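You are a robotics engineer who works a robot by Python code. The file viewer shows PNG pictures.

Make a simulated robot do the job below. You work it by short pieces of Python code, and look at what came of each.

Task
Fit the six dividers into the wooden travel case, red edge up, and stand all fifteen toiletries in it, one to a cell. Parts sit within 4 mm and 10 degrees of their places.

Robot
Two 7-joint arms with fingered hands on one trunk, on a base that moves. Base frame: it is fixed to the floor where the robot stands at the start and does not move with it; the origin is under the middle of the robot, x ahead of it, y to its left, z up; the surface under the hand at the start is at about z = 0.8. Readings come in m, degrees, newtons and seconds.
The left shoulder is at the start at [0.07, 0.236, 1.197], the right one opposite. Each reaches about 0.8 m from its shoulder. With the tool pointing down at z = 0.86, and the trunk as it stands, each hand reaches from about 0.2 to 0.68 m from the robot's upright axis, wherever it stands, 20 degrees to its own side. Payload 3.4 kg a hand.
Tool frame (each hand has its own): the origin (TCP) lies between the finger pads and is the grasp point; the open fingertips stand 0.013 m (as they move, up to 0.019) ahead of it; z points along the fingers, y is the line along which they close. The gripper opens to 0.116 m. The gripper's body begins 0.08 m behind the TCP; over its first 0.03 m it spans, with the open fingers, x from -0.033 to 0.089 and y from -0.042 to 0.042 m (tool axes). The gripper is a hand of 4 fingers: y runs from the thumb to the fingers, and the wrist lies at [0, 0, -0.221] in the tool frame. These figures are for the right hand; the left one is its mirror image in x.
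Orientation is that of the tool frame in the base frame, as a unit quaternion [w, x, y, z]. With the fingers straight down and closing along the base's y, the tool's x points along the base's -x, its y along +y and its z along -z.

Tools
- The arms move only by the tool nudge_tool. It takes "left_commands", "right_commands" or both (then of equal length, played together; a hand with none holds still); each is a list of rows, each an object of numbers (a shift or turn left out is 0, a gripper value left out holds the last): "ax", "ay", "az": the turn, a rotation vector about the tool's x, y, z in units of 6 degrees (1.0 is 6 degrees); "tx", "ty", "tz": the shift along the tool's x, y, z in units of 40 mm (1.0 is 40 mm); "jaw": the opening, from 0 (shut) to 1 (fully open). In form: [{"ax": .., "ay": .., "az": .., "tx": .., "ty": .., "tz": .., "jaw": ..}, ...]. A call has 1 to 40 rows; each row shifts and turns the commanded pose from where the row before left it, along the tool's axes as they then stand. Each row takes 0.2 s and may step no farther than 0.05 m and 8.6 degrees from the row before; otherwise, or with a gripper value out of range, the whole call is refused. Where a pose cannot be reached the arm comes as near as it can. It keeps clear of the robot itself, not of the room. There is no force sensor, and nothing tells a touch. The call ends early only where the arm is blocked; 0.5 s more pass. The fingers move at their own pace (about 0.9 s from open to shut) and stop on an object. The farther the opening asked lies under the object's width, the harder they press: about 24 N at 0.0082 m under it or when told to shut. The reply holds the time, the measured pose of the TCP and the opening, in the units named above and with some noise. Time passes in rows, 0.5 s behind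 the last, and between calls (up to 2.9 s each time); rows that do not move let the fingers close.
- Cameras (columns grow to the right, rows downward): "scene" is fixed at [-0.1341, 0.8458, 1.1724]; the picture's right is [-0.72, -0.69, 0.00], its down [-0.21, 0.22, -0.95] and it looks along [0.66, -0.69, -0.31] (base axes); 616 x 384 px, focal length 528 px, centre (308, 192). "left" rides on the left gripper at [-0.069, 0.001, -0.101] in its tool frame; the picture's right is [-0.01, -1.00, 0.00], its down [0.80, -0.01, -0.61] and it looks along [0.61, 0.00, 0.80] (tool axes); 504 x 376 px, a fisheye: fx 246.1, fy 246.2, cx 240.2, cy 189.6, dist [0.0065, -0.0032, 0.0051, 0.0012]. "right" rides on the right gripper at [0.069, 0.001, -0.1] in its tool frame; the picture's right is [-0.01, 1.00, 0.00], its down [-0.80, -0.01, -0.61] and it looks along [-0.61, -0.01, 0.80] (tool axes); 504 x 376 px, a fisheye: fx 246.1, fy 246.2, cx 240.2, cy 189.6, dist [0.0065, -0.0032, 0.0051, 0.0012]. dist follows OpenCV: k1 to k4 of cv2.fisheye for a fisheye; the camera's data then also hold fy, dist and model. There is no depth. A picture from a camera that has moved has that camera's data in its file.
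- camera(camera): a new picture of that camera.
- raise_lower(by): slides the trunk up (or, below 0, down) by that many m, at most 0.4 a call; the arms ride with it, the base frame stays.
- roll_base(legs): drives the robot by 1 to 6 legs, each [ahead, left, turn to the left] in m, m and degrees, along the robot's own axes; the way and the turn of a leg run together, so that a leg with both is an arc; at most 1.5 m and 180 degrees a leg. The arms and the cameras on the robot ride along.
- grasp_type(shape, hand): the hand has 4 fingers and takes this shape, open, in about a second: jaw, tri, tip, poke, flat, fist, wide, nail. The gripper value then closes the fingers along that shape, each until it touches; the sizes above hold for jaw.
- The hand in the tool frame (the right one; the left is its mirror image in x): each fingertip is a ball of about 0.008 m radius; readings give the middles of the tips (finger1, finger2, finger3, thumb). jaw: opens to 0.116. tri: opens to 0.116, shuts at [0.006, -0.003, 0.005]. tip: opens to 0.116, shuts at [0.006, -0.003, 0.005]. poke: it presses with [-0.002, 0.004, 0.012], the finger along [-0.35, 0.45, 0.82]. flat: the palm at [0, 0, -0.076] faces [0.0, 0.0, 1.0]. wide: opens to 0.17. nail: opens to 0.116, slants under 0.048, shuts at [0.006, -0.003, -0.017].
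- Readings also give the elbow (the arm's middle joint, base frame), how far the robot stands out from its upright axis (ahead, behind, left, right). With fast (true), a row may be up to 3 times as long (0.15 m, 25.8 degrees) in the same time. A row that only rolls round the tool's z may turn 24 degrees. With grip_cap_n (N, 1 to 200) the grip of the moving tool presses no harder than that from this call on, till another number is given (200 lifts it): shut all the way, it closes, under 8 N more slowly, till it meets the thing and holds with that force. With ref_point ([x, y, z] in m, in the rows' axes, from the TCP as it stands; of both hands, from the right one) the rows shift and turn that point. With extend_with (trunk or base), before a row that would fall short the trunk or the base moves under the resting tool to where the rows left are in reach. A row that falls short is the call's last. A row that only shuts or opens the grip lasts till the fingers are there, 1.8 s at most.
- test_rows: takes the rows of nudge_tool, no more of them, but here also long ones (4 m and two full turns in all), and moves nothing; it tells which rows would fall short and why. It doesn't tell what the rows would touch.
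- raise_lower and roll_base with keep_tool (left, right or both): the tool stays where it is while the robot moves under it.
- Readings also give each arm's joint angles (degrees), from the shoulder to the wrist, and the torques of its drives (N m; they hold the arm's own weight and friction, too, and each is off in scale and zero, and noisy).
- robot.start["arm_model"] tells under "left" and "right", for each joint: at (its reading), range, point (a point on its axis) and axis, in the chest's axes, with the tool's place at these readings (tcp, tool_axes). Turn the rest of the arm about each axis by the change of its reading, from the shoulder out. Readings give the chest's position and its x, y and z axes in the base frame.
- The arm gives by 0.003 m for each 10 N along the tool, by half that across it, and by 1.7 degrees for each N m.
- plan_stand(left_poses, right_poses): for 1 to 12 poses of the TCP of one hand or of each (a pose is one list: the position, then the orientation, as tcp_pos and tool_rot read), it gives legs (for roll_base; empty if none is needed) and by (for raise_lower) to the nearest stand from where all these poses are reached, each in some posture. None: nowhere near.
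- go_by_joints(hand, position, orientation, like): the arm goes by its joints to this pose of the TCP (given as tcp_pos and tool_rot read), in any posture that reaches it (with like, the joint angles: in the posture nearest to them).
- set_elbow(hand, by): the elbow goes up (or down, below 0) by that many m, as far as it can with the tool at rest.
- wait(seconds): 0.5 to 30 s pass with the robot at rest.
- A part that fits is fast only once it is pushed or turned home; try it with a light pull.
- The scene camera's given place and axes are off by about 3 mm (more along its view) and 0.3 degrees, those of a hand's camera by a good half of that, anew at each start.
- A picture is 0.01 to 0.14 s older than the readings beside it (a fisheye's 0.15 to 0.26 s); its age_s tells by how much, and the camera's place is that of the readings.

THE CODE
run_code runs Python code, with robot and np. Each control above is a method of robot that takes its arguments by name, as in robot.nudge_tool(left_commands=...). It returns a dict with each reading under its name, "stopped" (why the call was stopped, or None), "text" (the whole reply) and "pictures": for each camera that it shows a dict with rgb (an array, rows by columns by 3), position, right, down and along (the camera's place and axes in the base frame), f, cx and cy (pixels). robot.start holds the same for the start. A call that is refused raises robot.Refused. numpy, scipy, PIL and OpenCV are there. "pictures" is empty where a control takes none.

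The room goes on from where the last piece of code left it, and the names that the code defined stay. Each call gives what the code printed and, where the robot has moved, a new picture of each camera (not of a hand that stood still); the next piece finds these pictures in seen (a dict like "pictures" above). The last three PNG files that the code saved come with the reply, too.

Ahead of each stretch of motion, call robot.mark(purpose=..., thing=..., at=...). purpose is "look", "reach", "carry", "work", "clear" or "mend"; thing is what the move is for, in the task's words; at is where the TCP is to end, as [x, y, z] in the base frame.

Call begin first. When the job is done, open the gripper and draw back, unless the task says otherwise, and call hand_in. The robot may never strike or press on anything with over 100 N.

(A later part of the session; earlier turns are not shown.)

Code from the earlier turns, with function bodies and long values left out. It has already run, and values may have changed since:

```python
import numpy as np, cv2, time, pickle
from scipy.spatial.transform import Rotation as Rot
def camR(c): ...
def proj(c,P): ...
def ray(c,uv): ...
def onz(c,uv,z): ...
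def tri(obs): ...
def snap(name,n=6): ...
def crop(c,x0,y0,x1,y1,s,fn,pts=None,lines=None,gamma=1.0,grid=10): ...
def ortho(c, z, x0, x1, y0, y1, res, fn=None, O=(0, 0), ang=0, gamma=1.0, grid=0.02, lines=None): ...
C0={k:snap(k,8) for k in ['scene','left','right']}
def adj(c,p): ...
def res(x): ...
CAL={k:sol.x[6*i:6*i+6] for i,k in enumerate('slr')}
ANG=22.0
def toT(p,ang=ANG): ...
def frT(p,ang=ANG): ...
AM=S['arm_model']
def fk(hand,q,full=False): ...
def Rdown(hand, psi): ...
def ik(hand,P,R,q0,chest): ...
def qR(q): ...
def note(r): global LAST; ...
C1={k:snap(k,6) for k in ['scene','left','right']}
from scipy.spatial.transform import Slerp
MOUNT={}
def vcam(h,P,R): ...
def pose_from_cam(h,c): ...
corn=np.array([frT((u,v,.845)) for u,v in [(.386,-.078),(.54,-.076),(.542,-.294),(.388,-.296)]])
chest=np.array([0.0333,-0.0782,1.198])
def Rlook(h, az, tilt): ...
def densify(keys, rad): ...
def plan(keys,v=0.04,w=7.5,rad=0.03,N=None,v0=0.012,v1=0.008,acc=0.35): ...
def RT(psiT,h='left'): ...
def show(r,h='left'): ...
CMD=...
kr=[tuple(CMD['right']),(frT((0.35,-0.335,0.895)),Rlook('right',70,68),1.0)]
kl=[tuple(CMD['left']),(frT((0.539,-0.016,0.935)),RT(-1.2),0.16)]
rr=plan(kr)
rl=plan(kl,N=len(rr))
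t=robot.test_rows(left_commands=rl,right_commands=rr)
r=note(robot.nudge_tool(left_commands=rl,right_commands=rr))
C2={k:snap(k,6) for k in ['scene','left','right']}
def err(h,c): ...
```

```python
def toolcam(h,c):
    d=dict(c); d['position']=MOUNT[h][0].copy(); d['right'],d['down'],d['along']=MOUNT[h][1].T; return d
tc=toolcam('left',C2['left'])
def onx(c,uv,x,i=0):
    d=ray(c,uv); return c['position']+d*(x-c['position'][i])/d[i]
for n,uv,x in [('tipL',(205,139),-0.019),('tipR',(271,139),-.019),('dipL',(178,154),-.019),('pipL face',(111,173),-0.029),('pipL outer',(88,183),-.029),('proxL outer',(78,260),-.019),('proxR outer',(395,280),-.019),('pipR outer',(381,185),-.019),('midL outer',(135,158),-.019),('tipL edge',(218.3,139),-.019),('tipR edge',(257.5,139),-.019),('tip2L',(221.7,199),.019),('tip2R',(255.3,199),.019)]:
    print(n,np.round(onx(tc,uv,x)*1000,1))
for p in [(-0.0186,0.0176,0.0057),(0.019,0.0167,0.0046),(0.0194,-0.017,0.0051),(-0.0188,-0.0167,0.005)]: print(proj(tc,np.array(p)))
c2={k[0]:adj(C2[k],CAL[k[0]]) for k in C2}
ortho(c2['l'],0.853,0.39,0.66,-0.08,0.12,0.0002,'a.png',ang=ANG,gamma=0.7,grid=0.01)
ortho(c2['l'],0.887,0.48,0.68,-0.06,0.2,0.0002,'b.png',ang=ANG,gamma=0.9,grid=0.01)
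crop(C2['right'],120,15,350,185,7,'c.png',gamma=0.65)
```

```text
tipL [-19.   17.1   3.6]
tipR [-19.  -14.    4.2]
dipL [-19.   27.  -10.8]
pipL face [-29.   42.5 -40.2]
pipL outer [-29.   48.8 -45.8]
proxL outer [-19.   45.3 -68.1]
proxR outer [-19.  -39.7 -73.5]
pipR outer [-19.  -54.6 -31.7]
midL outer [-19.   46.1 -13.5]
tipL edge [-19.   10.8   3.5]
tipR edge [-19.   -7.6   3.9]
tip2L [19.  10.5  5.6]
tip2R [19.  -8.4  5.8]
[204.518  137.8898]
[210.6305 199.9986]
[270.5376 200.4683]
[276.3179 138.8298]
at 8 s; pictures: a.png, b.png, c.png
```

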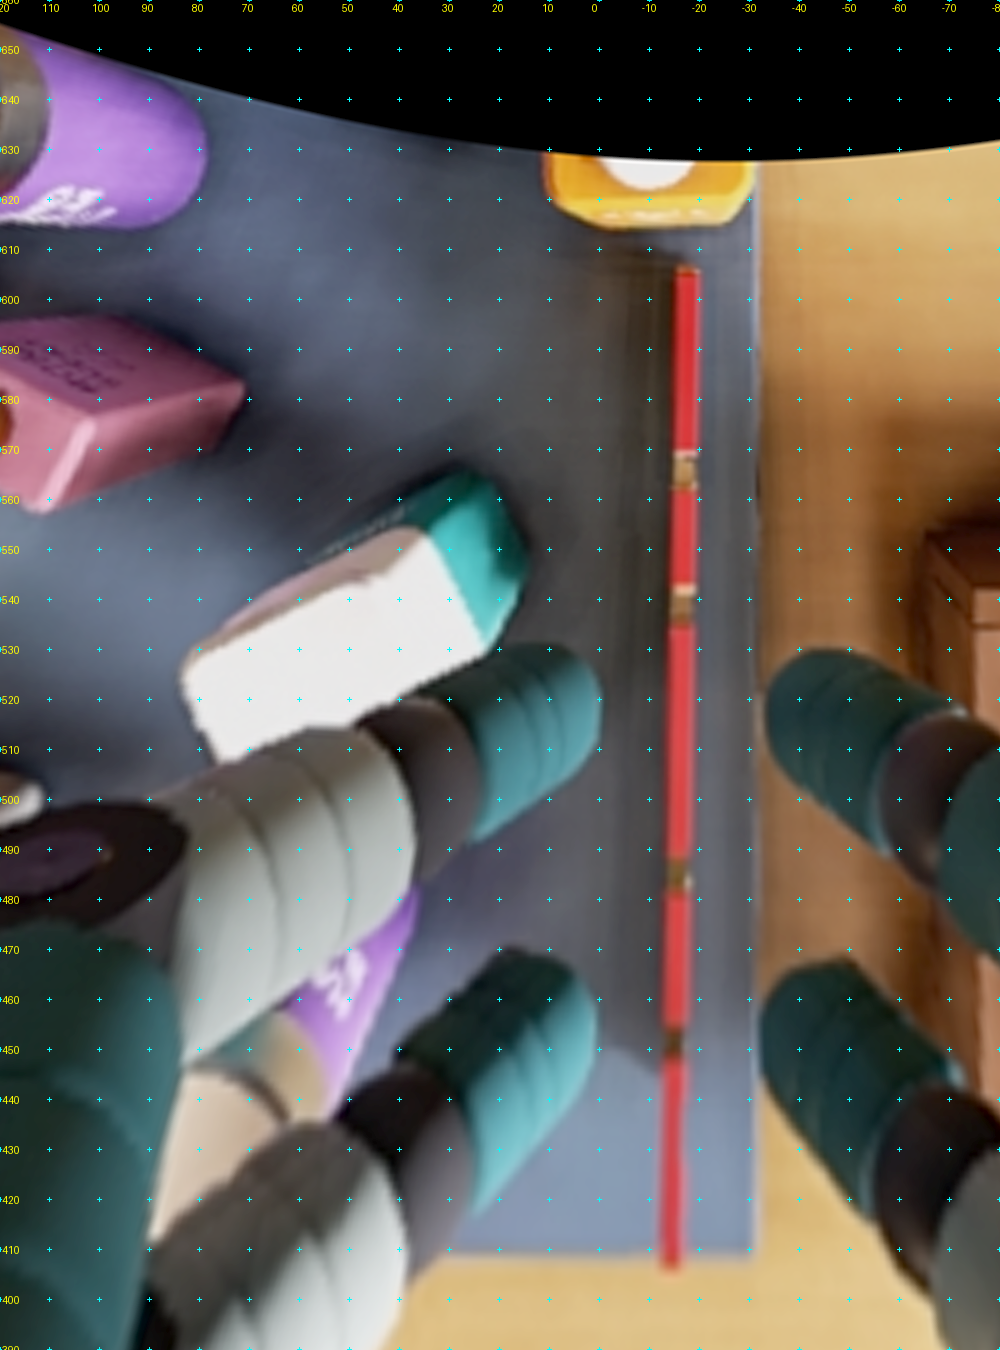

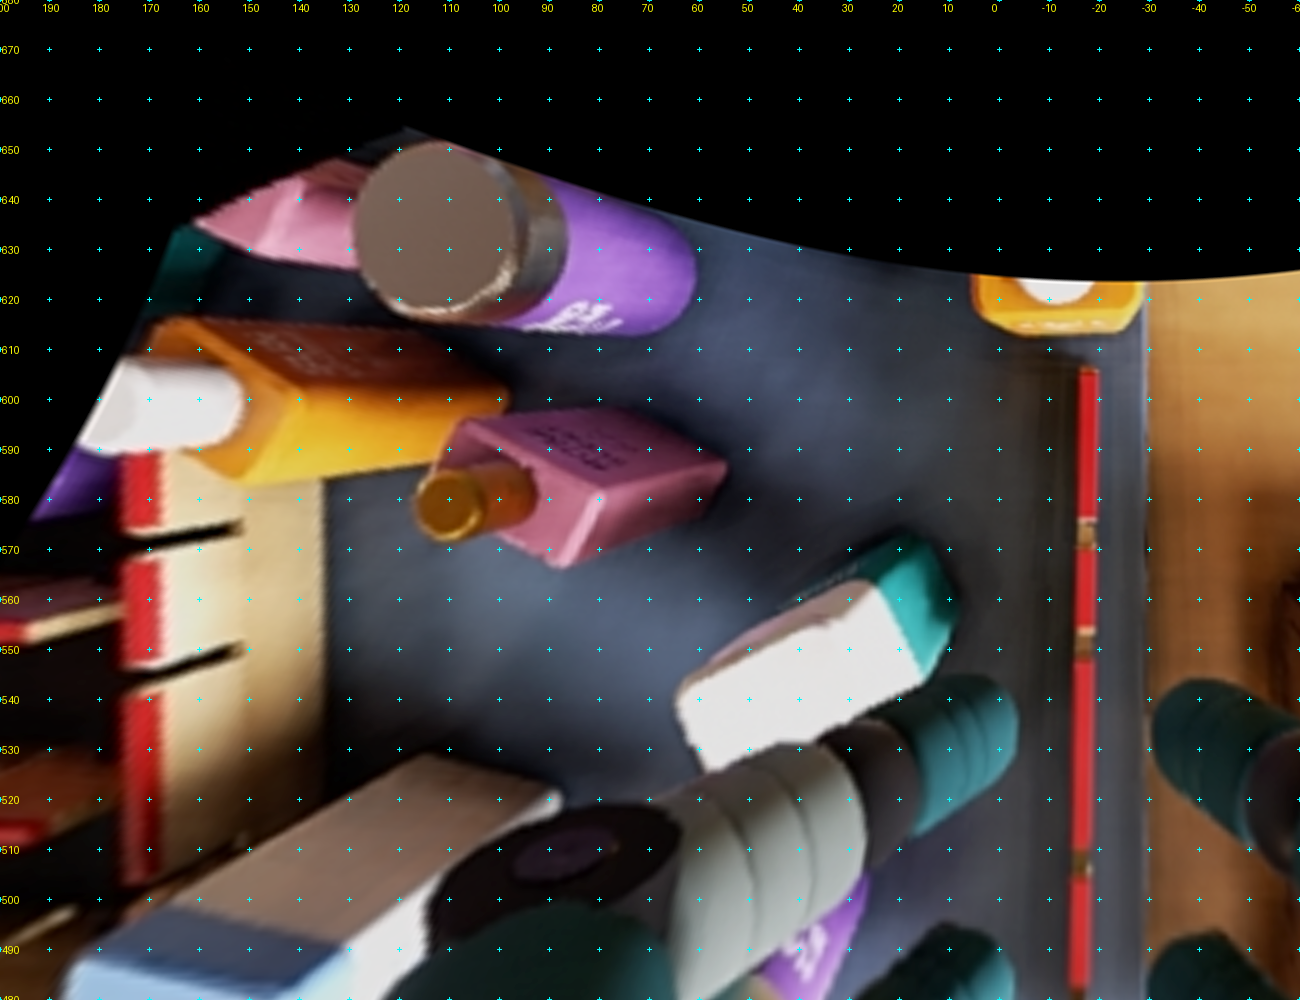

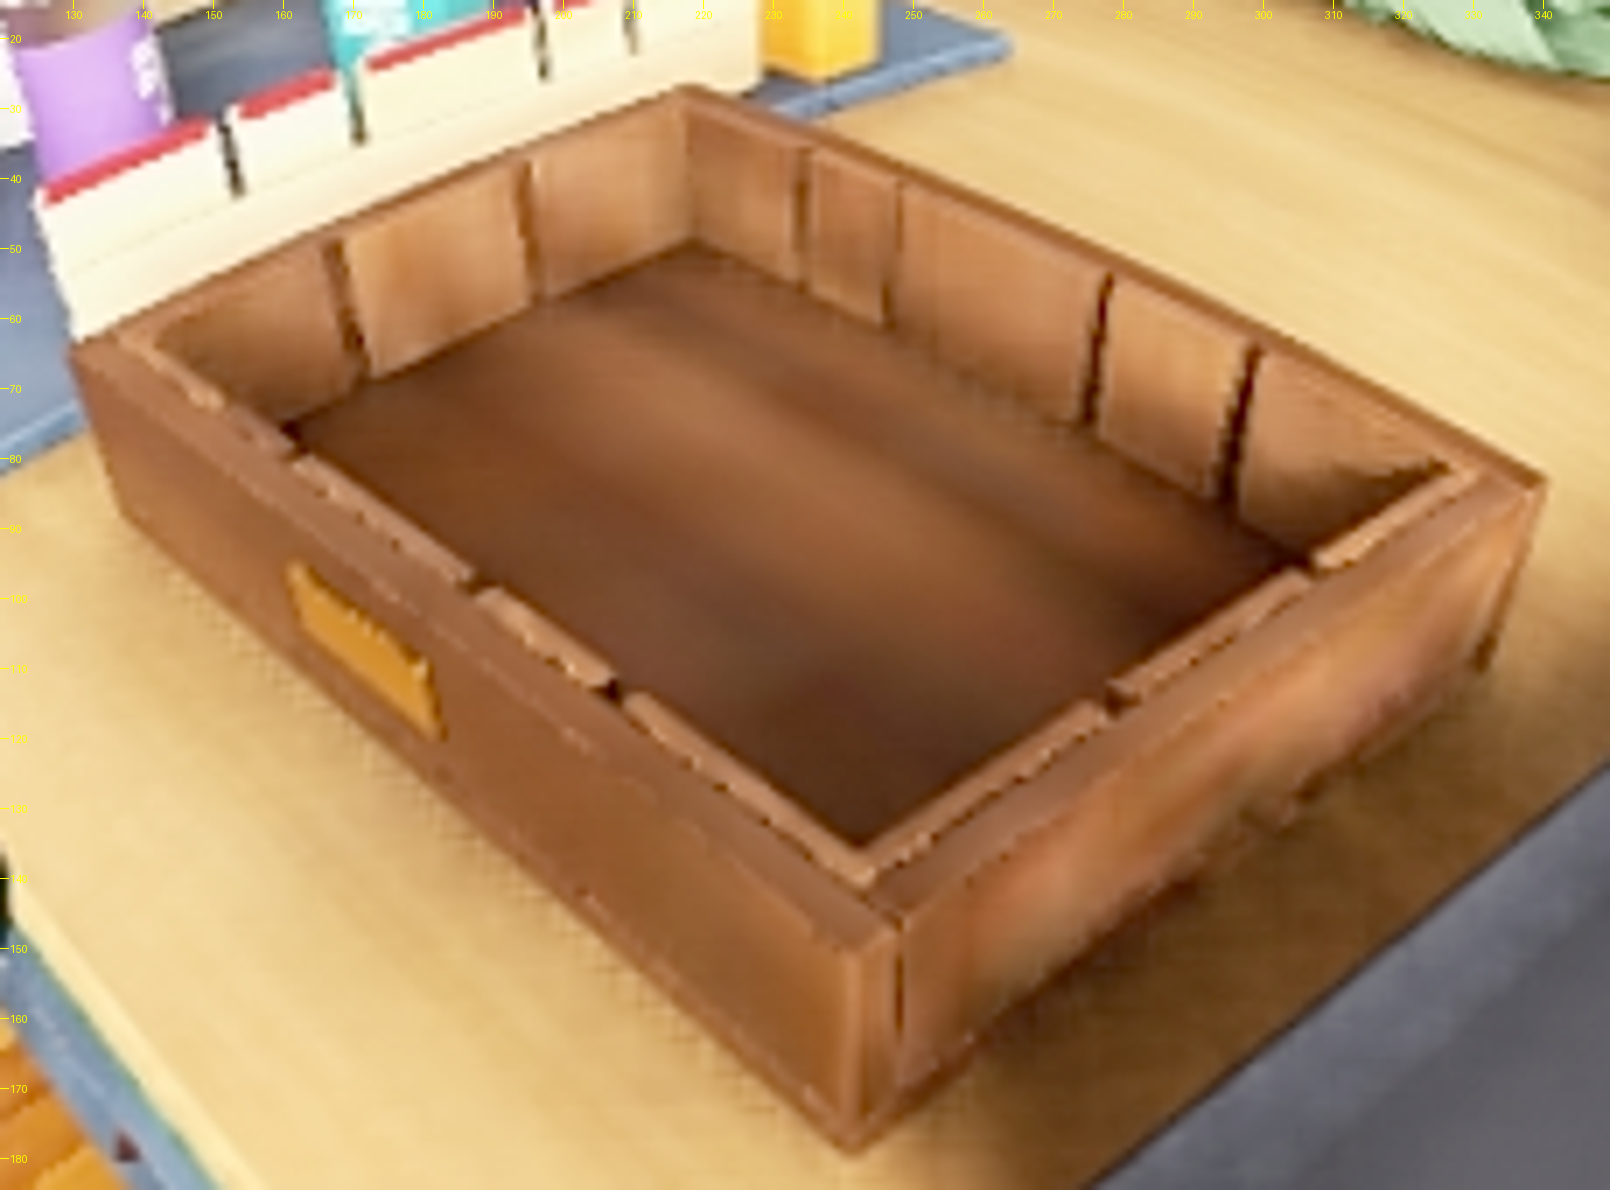

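```python
for h in CMD:
    P,R=pose_from_cam(h,C2[h]); CMD[h][0]=P
VIEWS=[('C0',C0),('C1',C1),('C2',C2)]
def go(keys,h='left',cap=None,pics=True,pre=None,post=None,**kw):
    ks=[tuple(CMD[h])]+[tuple(k) for k in keys]
    rows=(pre or [])+plan(ks,**kw)+(post or [])
    args={h+'_commands':rows}
    if cap is not None: args['grip_cap_n']=cap
    r=note(robot.nudge_tool(**args)); CMD[h]=list(ks[-1])
    if post:
        for p in post:
            if 'jaw' in p: CMD[h][2]=p['jaw']
    show(r,h); print(' rows',len(rows),'tcp-cmd',np.round(toT(np.array(r[h+'_tcp_pos'])-CMD[h][0])*1000,1))
    if r['stopped'] or 'short' in r['text']: print(r['text'])
    return r
def look(names=('left','right'),n=6):
    C={k:snap(k,n) for k in names}; VIEWS.append(('C%d'%len(VIEWS),C))
    for h in names:
        if h!='scene': print(VIEWS[-1][0],h,'cam-cmd',*err(h,C[h]))
    return C
R=CMD['left'][1]
robot.mark(purpose='reach',thing='first long divider',at=frT((0.486,-0.0156,0.846)).tolist())
r=go([(frT((0.486,-0.0156,0.905)),R,0.16),(frT((0.486,-0.0156,0.846)),R,0.16)],rad=0.025)
C=look(('left','right','scene'))
crop(C['left'],140,0,340,300,5,'a.png',gamma=0.8)
crop(C['right'],100,0,260,90,9,'b.png',gamma=0.9)
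```

```text
left t 9.5 stopped None T [486.2 -13.6 846.5] open 0.0181 q [-63.1, 135.5, 31.5, 111.1, -83.3, 47.8, -15.4] elbow [0.2953, 0.3354, 1.269]
 rows 7 tcp-cmd [0.2 2.  0.5]
C3 left cam-cmd [-0.64  1.49  0.41] [-0.    0.09 -0.21]
C3 right cam-cmd [-0.38 -0.05 -0.  ] [ 0.22 -0.31  0.06]
at 9 s; pictures: scene, left, a.png, b.png
```

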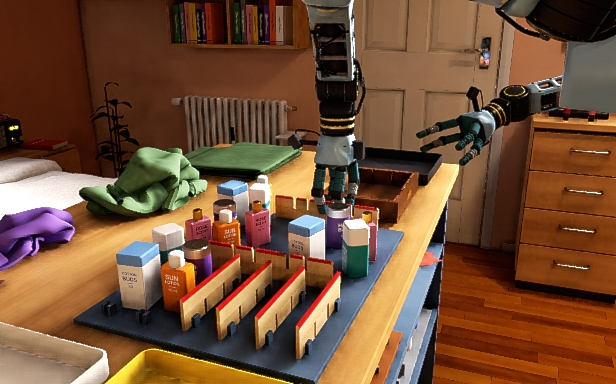

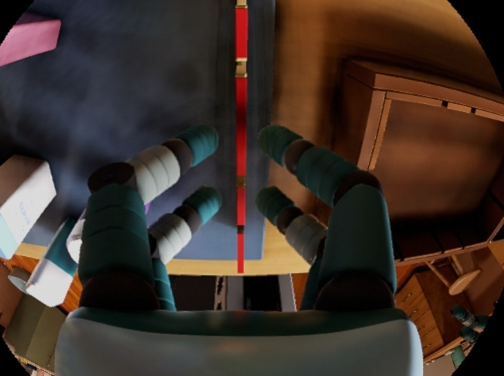

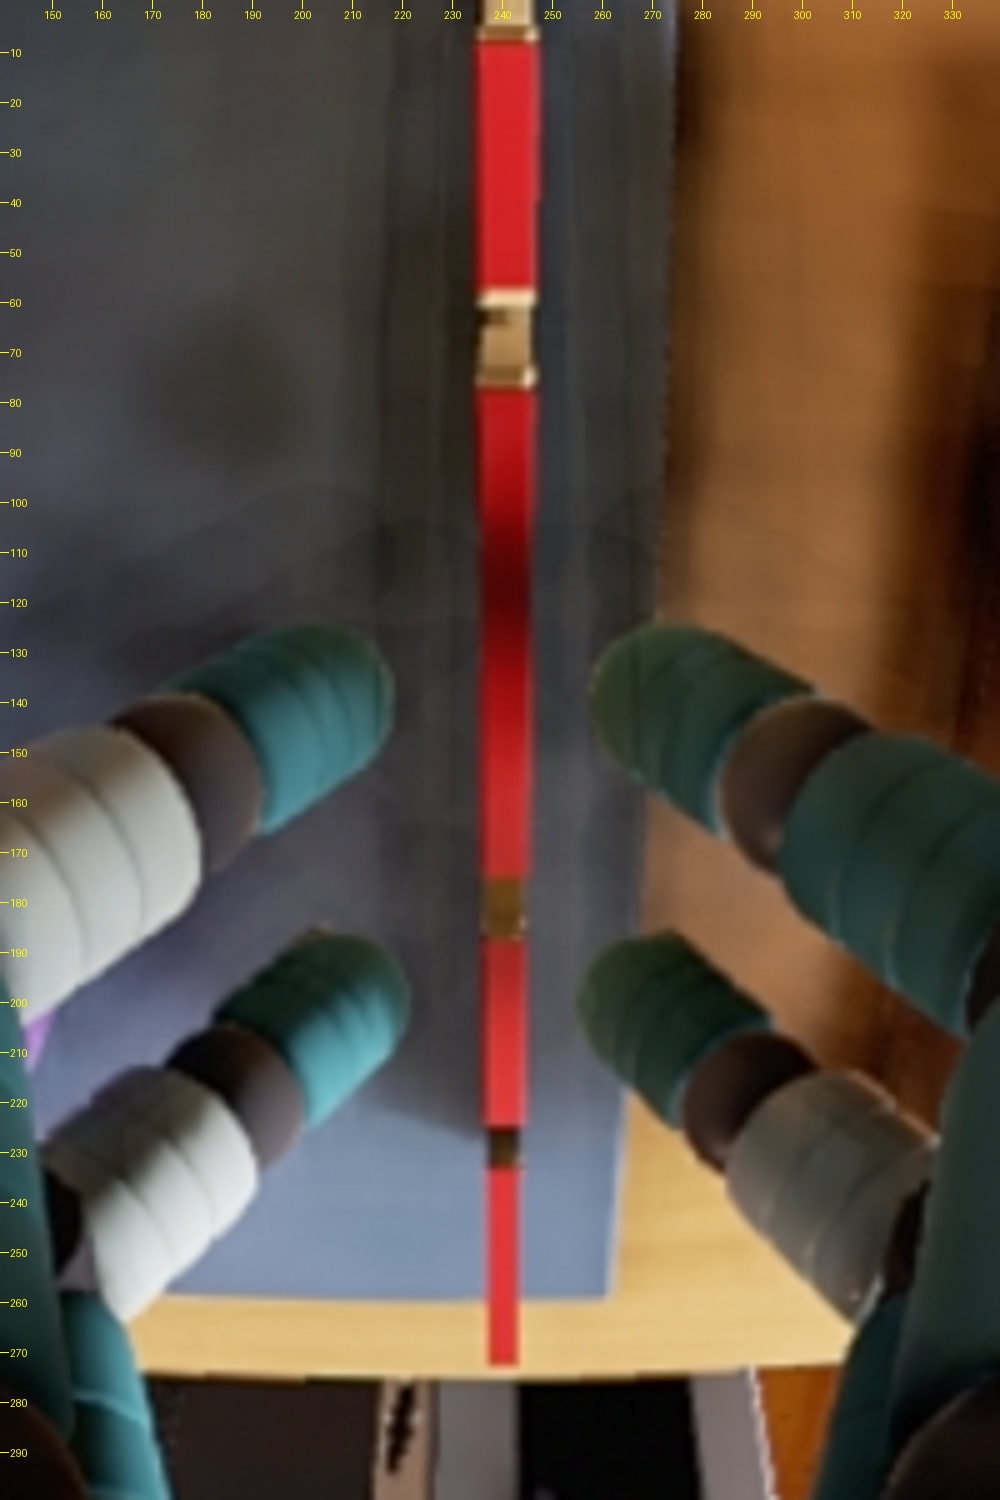

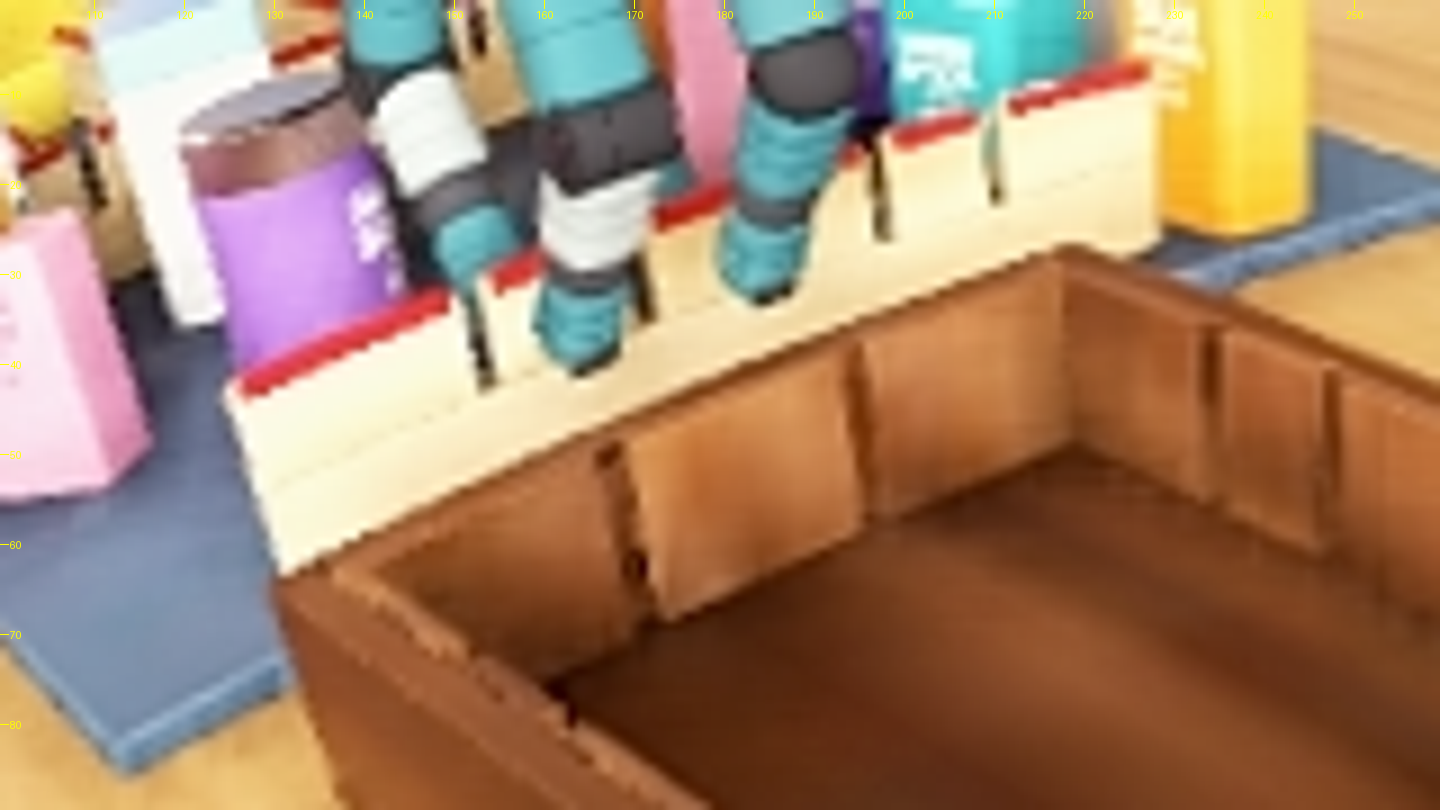

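```python
P,R,j=CMD['left']
r=go([(P+frT((0,-0.0012,0)),R,0.16)],post=[dict(jaw=0.16),dict(jaw=0.0)])
print(r['left_fingertips'])
C=look(('left','right','scene'))
crop(C['left'],140,0,340,300,5,'a.png',gamma=0.8)
crop(C['right'],100,0,260,90,9,'b.png',gamma=0.9)
```

```text
left t 11.2 stopped None T [486.4 -16.3 845.8] open 0.0001 q [-63.3, 135.7, 31.6, 110.9, -83.3, 47.7, -15.3] elbow [0.2997, 0.3353, 1.2704]
 rows 3 tcp-cmd [ 0.4  0.5 -0.2]
[[-0.0191, 0.0077, 0.0043], [0.0194, 0.0072, 0.0035], [0.0195, -0.0057, 0.0039], [-0.0188, -0.0055, 0.0036]]
C4 left cam-cmd [-0.01  1.14 -0.69] [-0.03  0.01 -0.2 ]
C4 right cam-cmd [-0.32  0.07  0.13] [ 0.24 -0.32  0.06]
at 11 s; pictures: scene, left, a.png, b.png
```

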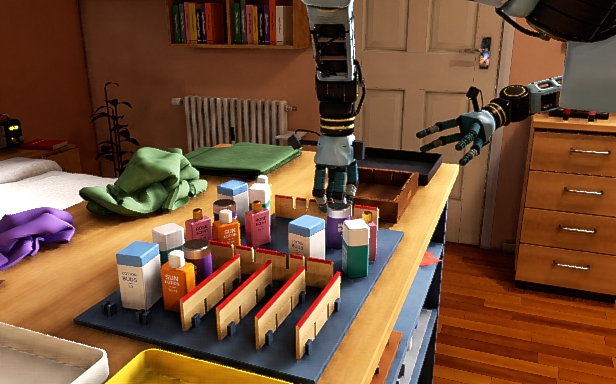

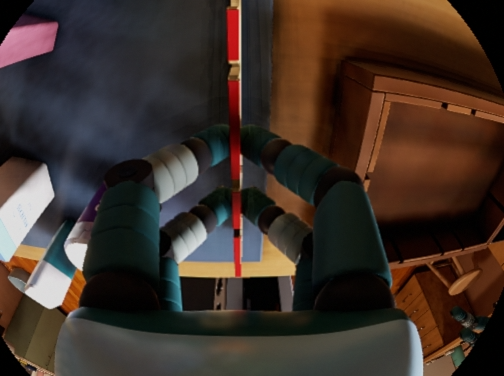

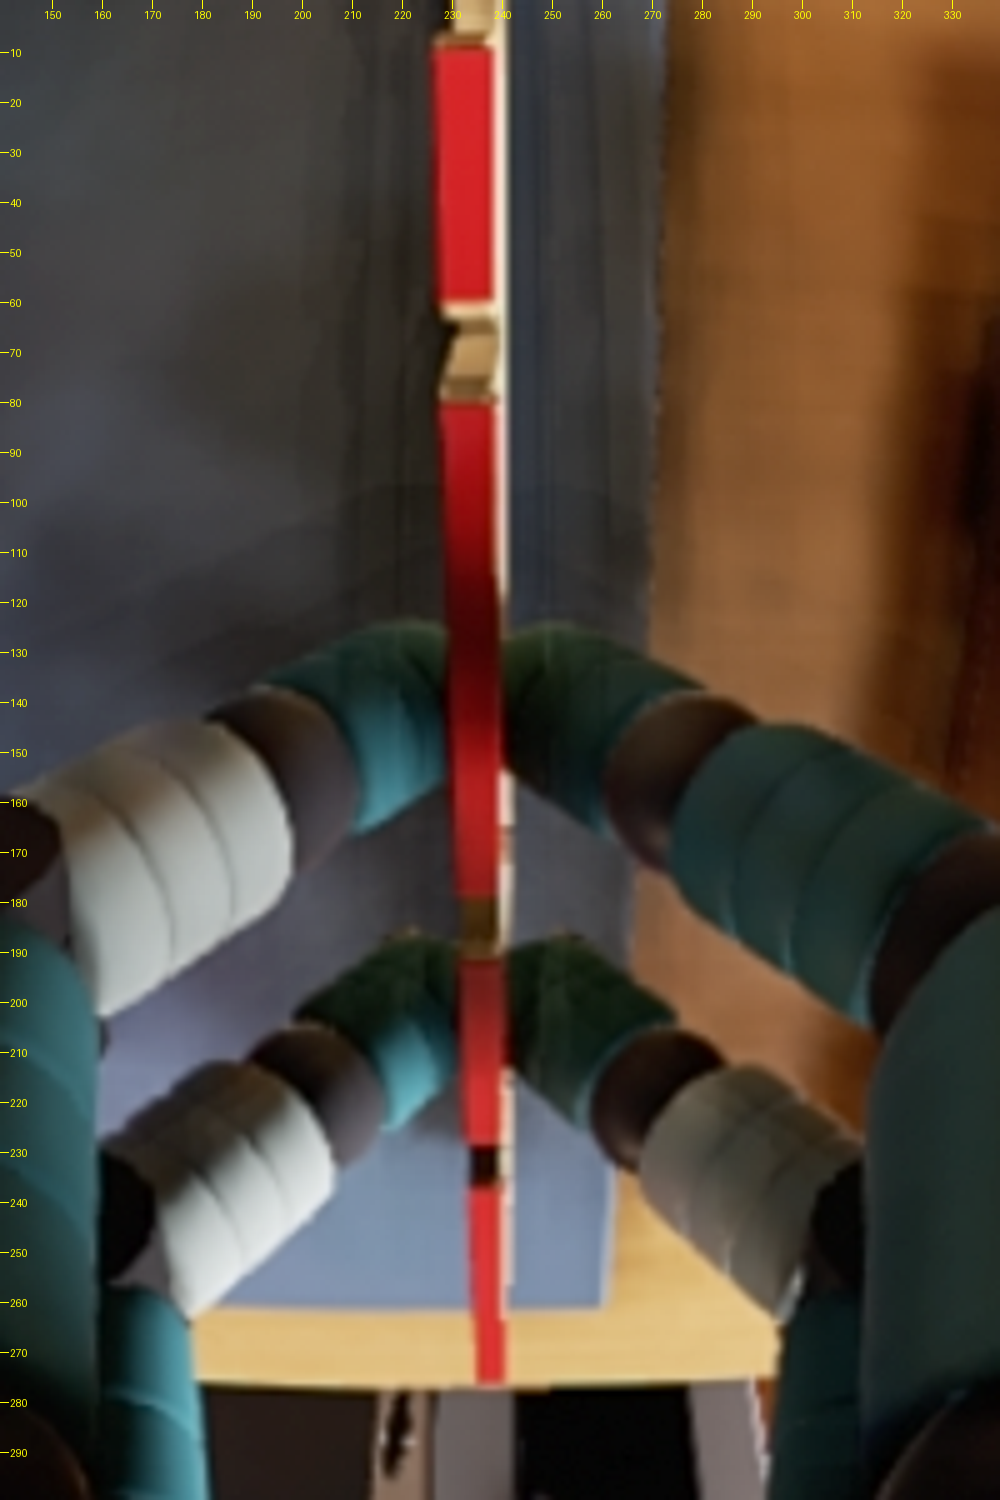

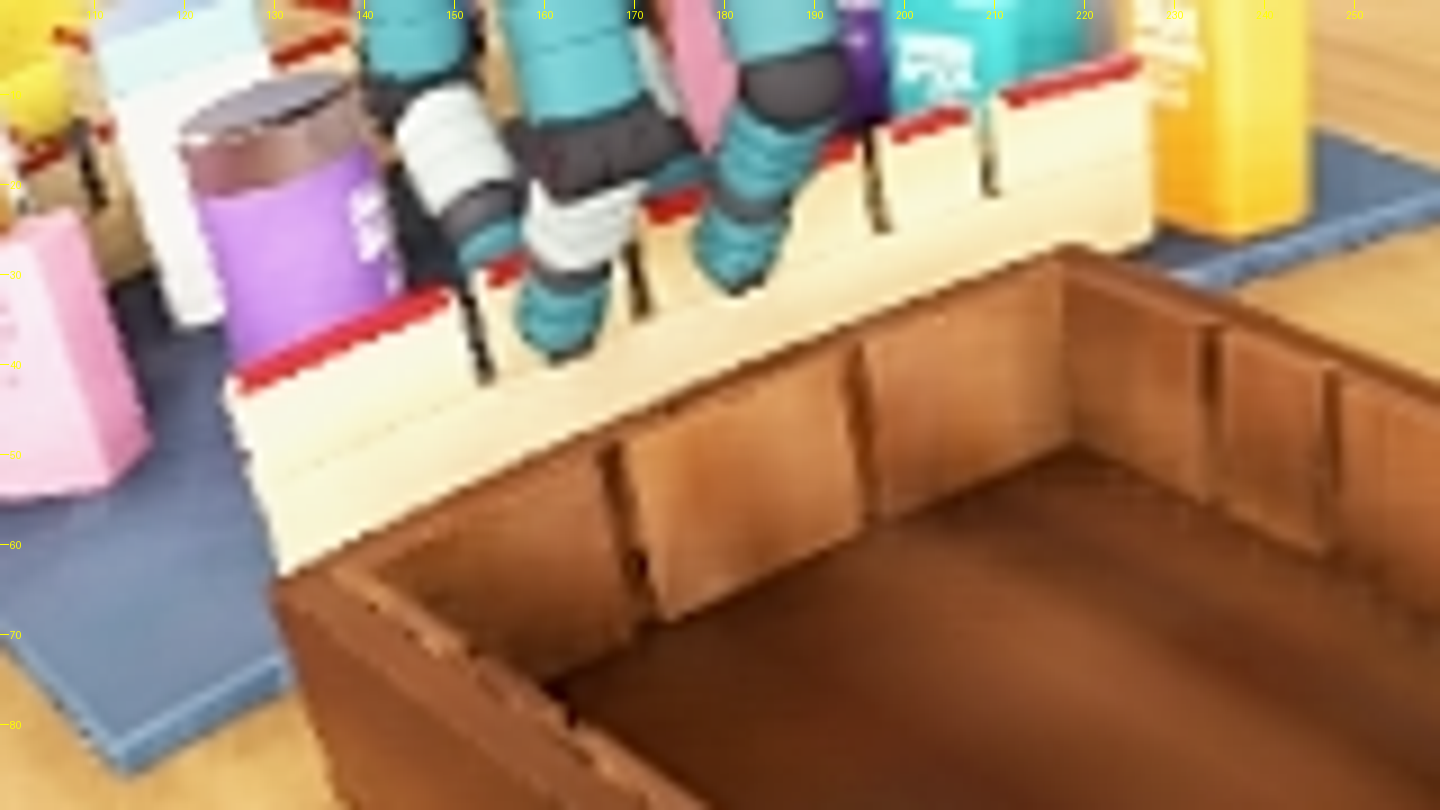

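```python
P,R,j=CMD['left']
def rotz(R,d): return Rot.from_euler('z',d,degrees=True).as_matrix()@R
R2=rotz(R,91.0)
robot.mark(purpose='carry',thing='first long divider',at=frT((0.4864,-0.2065,0.843)).tolist())
r=go([(P+[0,0,0.062],R,0),(frT((0.4864,-0.2065,0.908)),R2,0),(frT((0.4864,-0.2065,0.892)),R2,0)],rad=0.02)
C=look(('left','right','scene'))
crop(C['left'],60,0,420,300,4,'a.png',gamma=0.6)
crop(C['right'],120,0,350,170,7,'b.png',gamma=0.7)
```

```text
left t 13.8 stopped None T [ 487.7 -115.7  908.1] open 0.0001 q [-66.6, 146.5, 48.6, 103.3, -75.4, 59.3, 38.1] elbow [0.3289, 0.288, 1.2772]
 rows 18 tcp-cmd [ 1.3 90.8 16.1]
time_s: 13.8
left_tcp_pos: [0.4955, 0.0754, 0.9081]
left_tool_rot: [0.001, -0.57, 0.822, -0.001]
left_opening: 0.0001
left_shape: jaw
left_fingertips: [[-0.0191, 0.0077, 0.0043], [0.0194, 0.0072, 0.0035], [0.0195, -0.0057, 0.0039], [-0.0188, -0.0055, 0.0036]]
left_joint angles: [-66.6, 146.5, 48.6, 103.3, -75.4, 59.3, 38.1]
left_joint torques: [16.76, -0.29, 3.6, -1.1, -0.14, -0.05, 0.01]
left_elbow: [0.3289, 0.288, 1.2772]
left hand out of reach, approached as far as the arm can: row 10 (row 10: joint 1, 2 at its end (1 is at the shoulder); short by 0.009 m and 4.0 degrees)
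right_tcp_pos: [0.4498, -0.182, 0.8954]
right_tool_rot: [-0.323, 0.677, 0.476, 0.46]
right_opening: 0.1157
right_shape: jaw
right_fingertips: [[0.0192, 0.0658, 0.0046], [-0.0185, 0.0664, 0.0048], [-0.0188, -0.0666, 0.0046], [0.0187, -0.066, 0.0052]]
right_joint angles: [11.6, 64.5, -44.5, 115.6, 122.8, -26.6, 11.4]
right_joint torques: [8.62, 4.14, 5.16, 2.79, 0.11, 0.28, -0.03]
right_elbow: [0.1488, -0.5575, 1.0684]
left joints allow a turn about the tool's z of: [210.0, -130.0]
trunk travel left (down, up): [-0.704, 0.236]
robot x, y, heading: [0.0319, -0.083, 0.1]
stands out: [0.518, 0.263, 0.444, 0.55]
chest position: [0.0346, -0.083, 1.1988]
chest axes: [[1.0, 0.0015, -0.0024], [-0.0015, 1.0, 0.0004], [0.0024, -0.0004, 1.0]]
C5 left cam-cmd [-0.14 90.33 16.63] [ -0.17  -0.15 -42.36]
C5 right cam-cmd [-0.47 -0.26  0.04] [ 0.26 -0.32  0.05]
at 14 s; pictures: scene, left, a.png, b.png
```

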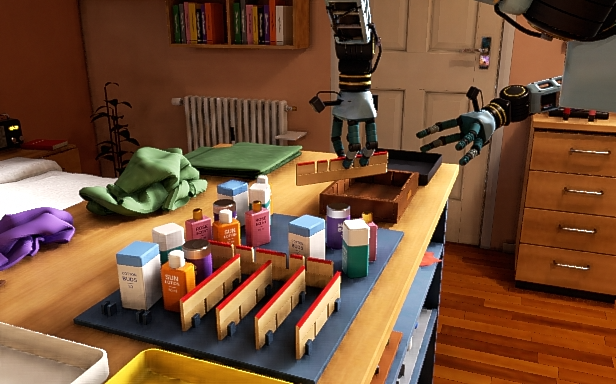

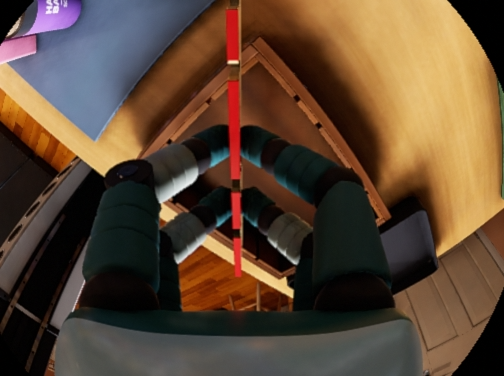

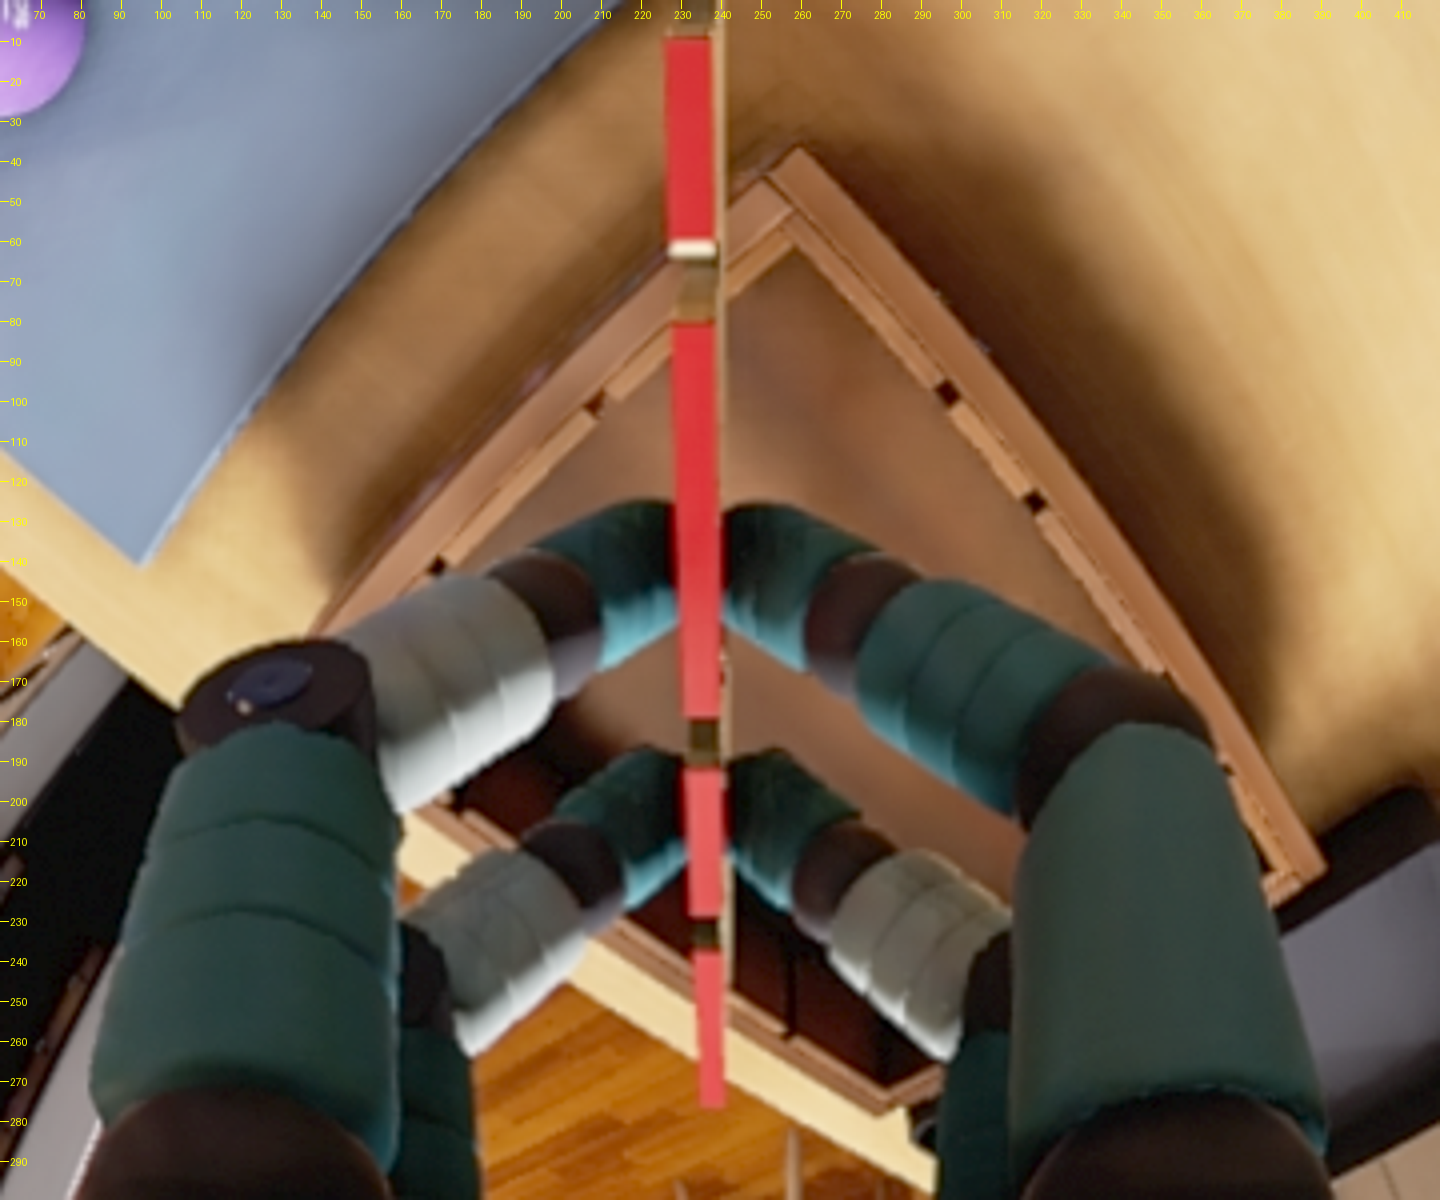

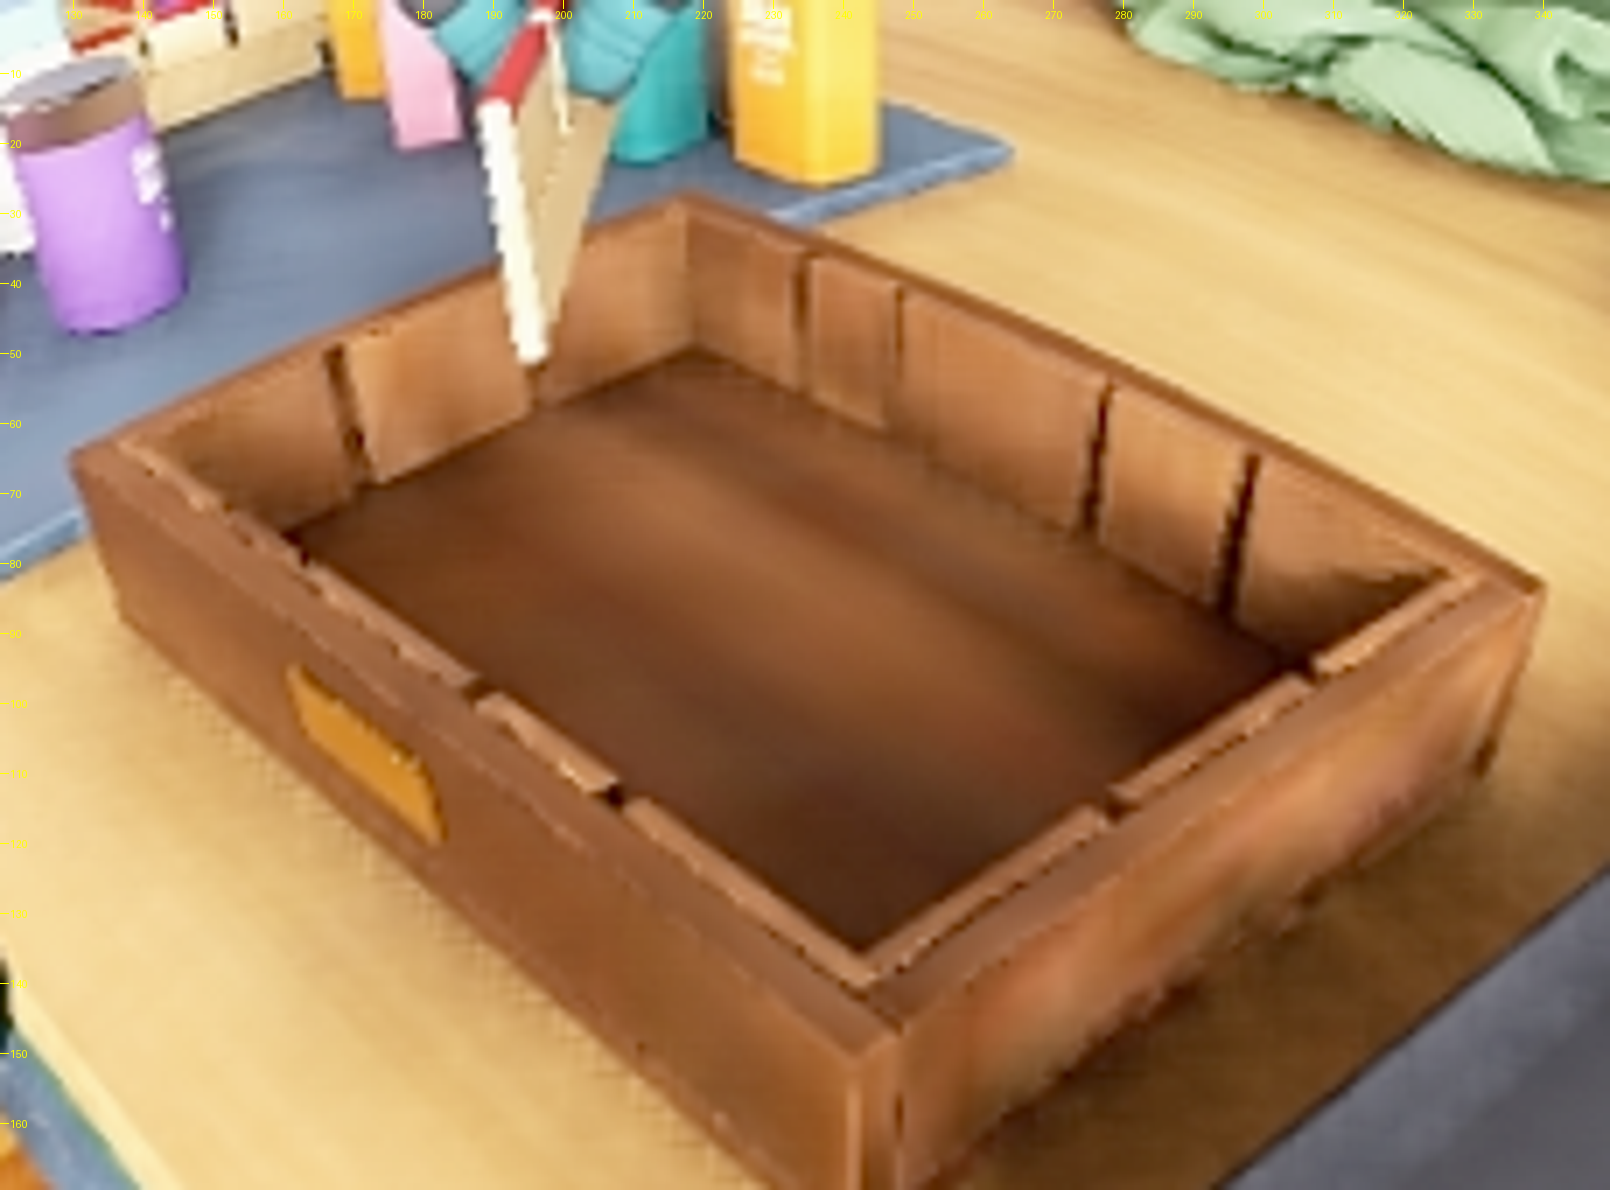

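```python
P,R=pose_from_cam('left',C['left']); print(toT(P),Rot.from_matrix(R@RT(0).T).as_rotvec()*57.3)
chest=np.array([0.0346,-0.083,1.198])
qn=np.array(LAST['left_joint angles'])
def elbow_family(P,R,ch=chest):
    out=[]
    rng=np.random.default_rng(0); rg=np.array(AM['left']['range'])
    for i in range(80):
        q0=rng.uniform(rg[:,0],rg[:,1]); q,e=ik('left',P,R,q0,ch)
        if e<0.05: out.append(q)
    return out
Pt=frT((0.4864,-0.2065,0.95)); Rt=RT(89.8)
fam=elbow_family(Pt,Rt)
def pathinfo(qa,qb):
    o=[]
    for s in np.linspace(0,1,11):
        p,r,pts=fk('left',qa+(qb-qa)*s,True); p=p+chest
        ends=[p+r@np.array([x,0,0.038]) for x in (-0.12,0.08)]
        o.append(np.r_[toT(p),np.degrees(np.arccos(-r[2,2])),min(e[2] for e in ends)])
    return np.array(o)
fam.sort(key=lambda q:q[0])
for q in fam:
    o=pathinfo(qn,q); print(q.round(),np.round(fk('left',q,True)[2][3]+chest,3),'minz',o[:,4].min().round(3),'tilt',o[:,3].max().round(),'mid',o[5,:3].round(3))
rows=plan([(P,R,0),(frT((0.4864,-0.2065,0.908)),RT(89.8),0)])
print(robot.test_rows(left_commands=rows)['text'])
```

```text
[ 0.4863 -0.1162  0.9086] [-0.2193 -0.0708 47.4441]
code17:19: RuntimeWarning: invalid value encountered in arccos
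  o.append(np.r_[toT(p),np.degrees(np.arccos(-r[2,2])),min(e[2] for e in ends)])
[  55.   14.  -48.   88. -129.  115.   73.] [0.335 0.198 1.06 ] minz 0.797 tilt nan mid [0.555 0.24  0.901]
[  55.   14.  -48.   88. -129.  115.   73.] [0.335 0.198 1.06 ] minz 0.797 tilt nan mid [0.555 0.24  0.901]
[  55.   14.  -48.   88.   51. -115. -107.] [0.335 0.198 1.06 ] minz 0.793 tilt nan mid [0.777 0.231 1.112]
[  55.   14.  -48.   88.   51. -115. -107.] [0.335 0.198 1.06 ] minz 0.793 tilt nan mid [0.777 0.231 1.112]
[  55.   14.  -48.   88.   51. -115. -107.] [0.335 0.198 1.06 ] minz 0.793 tilt nan mid [0.777 0.231 1.112]
[  72.   24.  -72.   88. -107.  100.   82.] [0.354 0.237 1.128] minz 0.805 tilt nan mid [0.558 0.205 0.906]
[  77.   25.  -79.   88. -101.   95.   83.] [0.357 0.242 1.149] minz 0.806 tilt nan mid [0.558 0.196 0.905]
[ 85.  26. -88.  88. -95.  89.  84.] [0.36  0.245 1.177] minz 0.806 tilt nan mid [0.559 0.182 0.903]
[ 85.  26. -88.  88. -94.  89.  84.] [0.36  0.245 1.178] minz 0.806 tilt nan mid [0.559 0.181 0.903]
[ 94.  25. -99.  88. -86.  82.  84.] [0.361 0.242 1.211] minz 0.806 tilt nan mid [0.559 0.161 0.899]
[  98.   24. -105.   88.   98.  -79.  -97.] [0.361 0.239 1.227] minz 0.815 tilt nan mid [0.757 0.145 1.051]
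[ 100.   24. -108.   88.  -80.   77.   83.] [0.361 0.237 1.236] minz 0.803 tilt nan mid [0.558 0.142 0.895]
[ 108.   21. -118.   88.  109.  -70.  -99.] [0.358 0.224 1.268] minz 0.816 tilt nan mid [0.746 0.114 1.031]
[ 108.   21. -119.   88.  -71.   69.   81.] [0.358 0.224 1.269] minz 0.799 tilt nan mid [0.555 0.112 0.891]
[ 111.   19. -123.   88.  -67.   67.   80.] [0.356 0.218 1.28 ] minz 0.799 tilt nan mid [0.553 0.1   0.889]
[ 113.   18. -125.   88.  -65.   65.   79.] [0.355 0.213 1.287] minz 0.799 tilt nan mid [0.552 0.091 0.888]
[ 116.   16. -129.   88.  -61.   63.   77.] [0.352 0.205 1.299] minz 0.799 tilt nan mid [0.549 0.076 0.887]
[ 122.   10. -139.   88.  -49.   56.   72.] [0.344 0.179 1.325] minz 0.797 tilt nan mid [0.54  0.034 0.885]
[ 127.    4. -147.   88.  -37.   51.   66.] [0.336 0.152 1.344] minz 0.795 tilt nan mid [ 0.527 -0.005  0.887]
[ 127.    4. -147.   88.  -37.   51.   66.] [0.336 0.152 1.344] minz 0.795 tilt nan mid [ 0.527 -0.005  0.887]
[ 127.    4. -147.   88.  -37.   51.   66.] [0.336 0.152 1.344] minz 0.795 tilt nan mid [ 0.527 -0.005  0.887]
[ 127.    4. -147.   88.  -37.   51.   66.] [0.336 0.152 1.344] minz 0.795 tilt nan mid [ 0.527 -0.005  0.887]
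left hand would fall short: row 1, 2, 3, 4, 5, 6, 7, 8, 10 (row 1: joint 1, 2 at its end (1 is at the shoulder); short by 0.005 m and 2.0 degrees; another posture of the arm reaches the last pose; with extend_with the robot looks for a place from which the rows are in reach)
left fingertips at the last pose, as now bent (base frame): [[0.514, 0.005, 0.904], [0.529, -0.03, 0.904], [0.541, -0.025, 0.904], [0.526, 0.01, 0.904]]
at 14 s; pictures: scene
```

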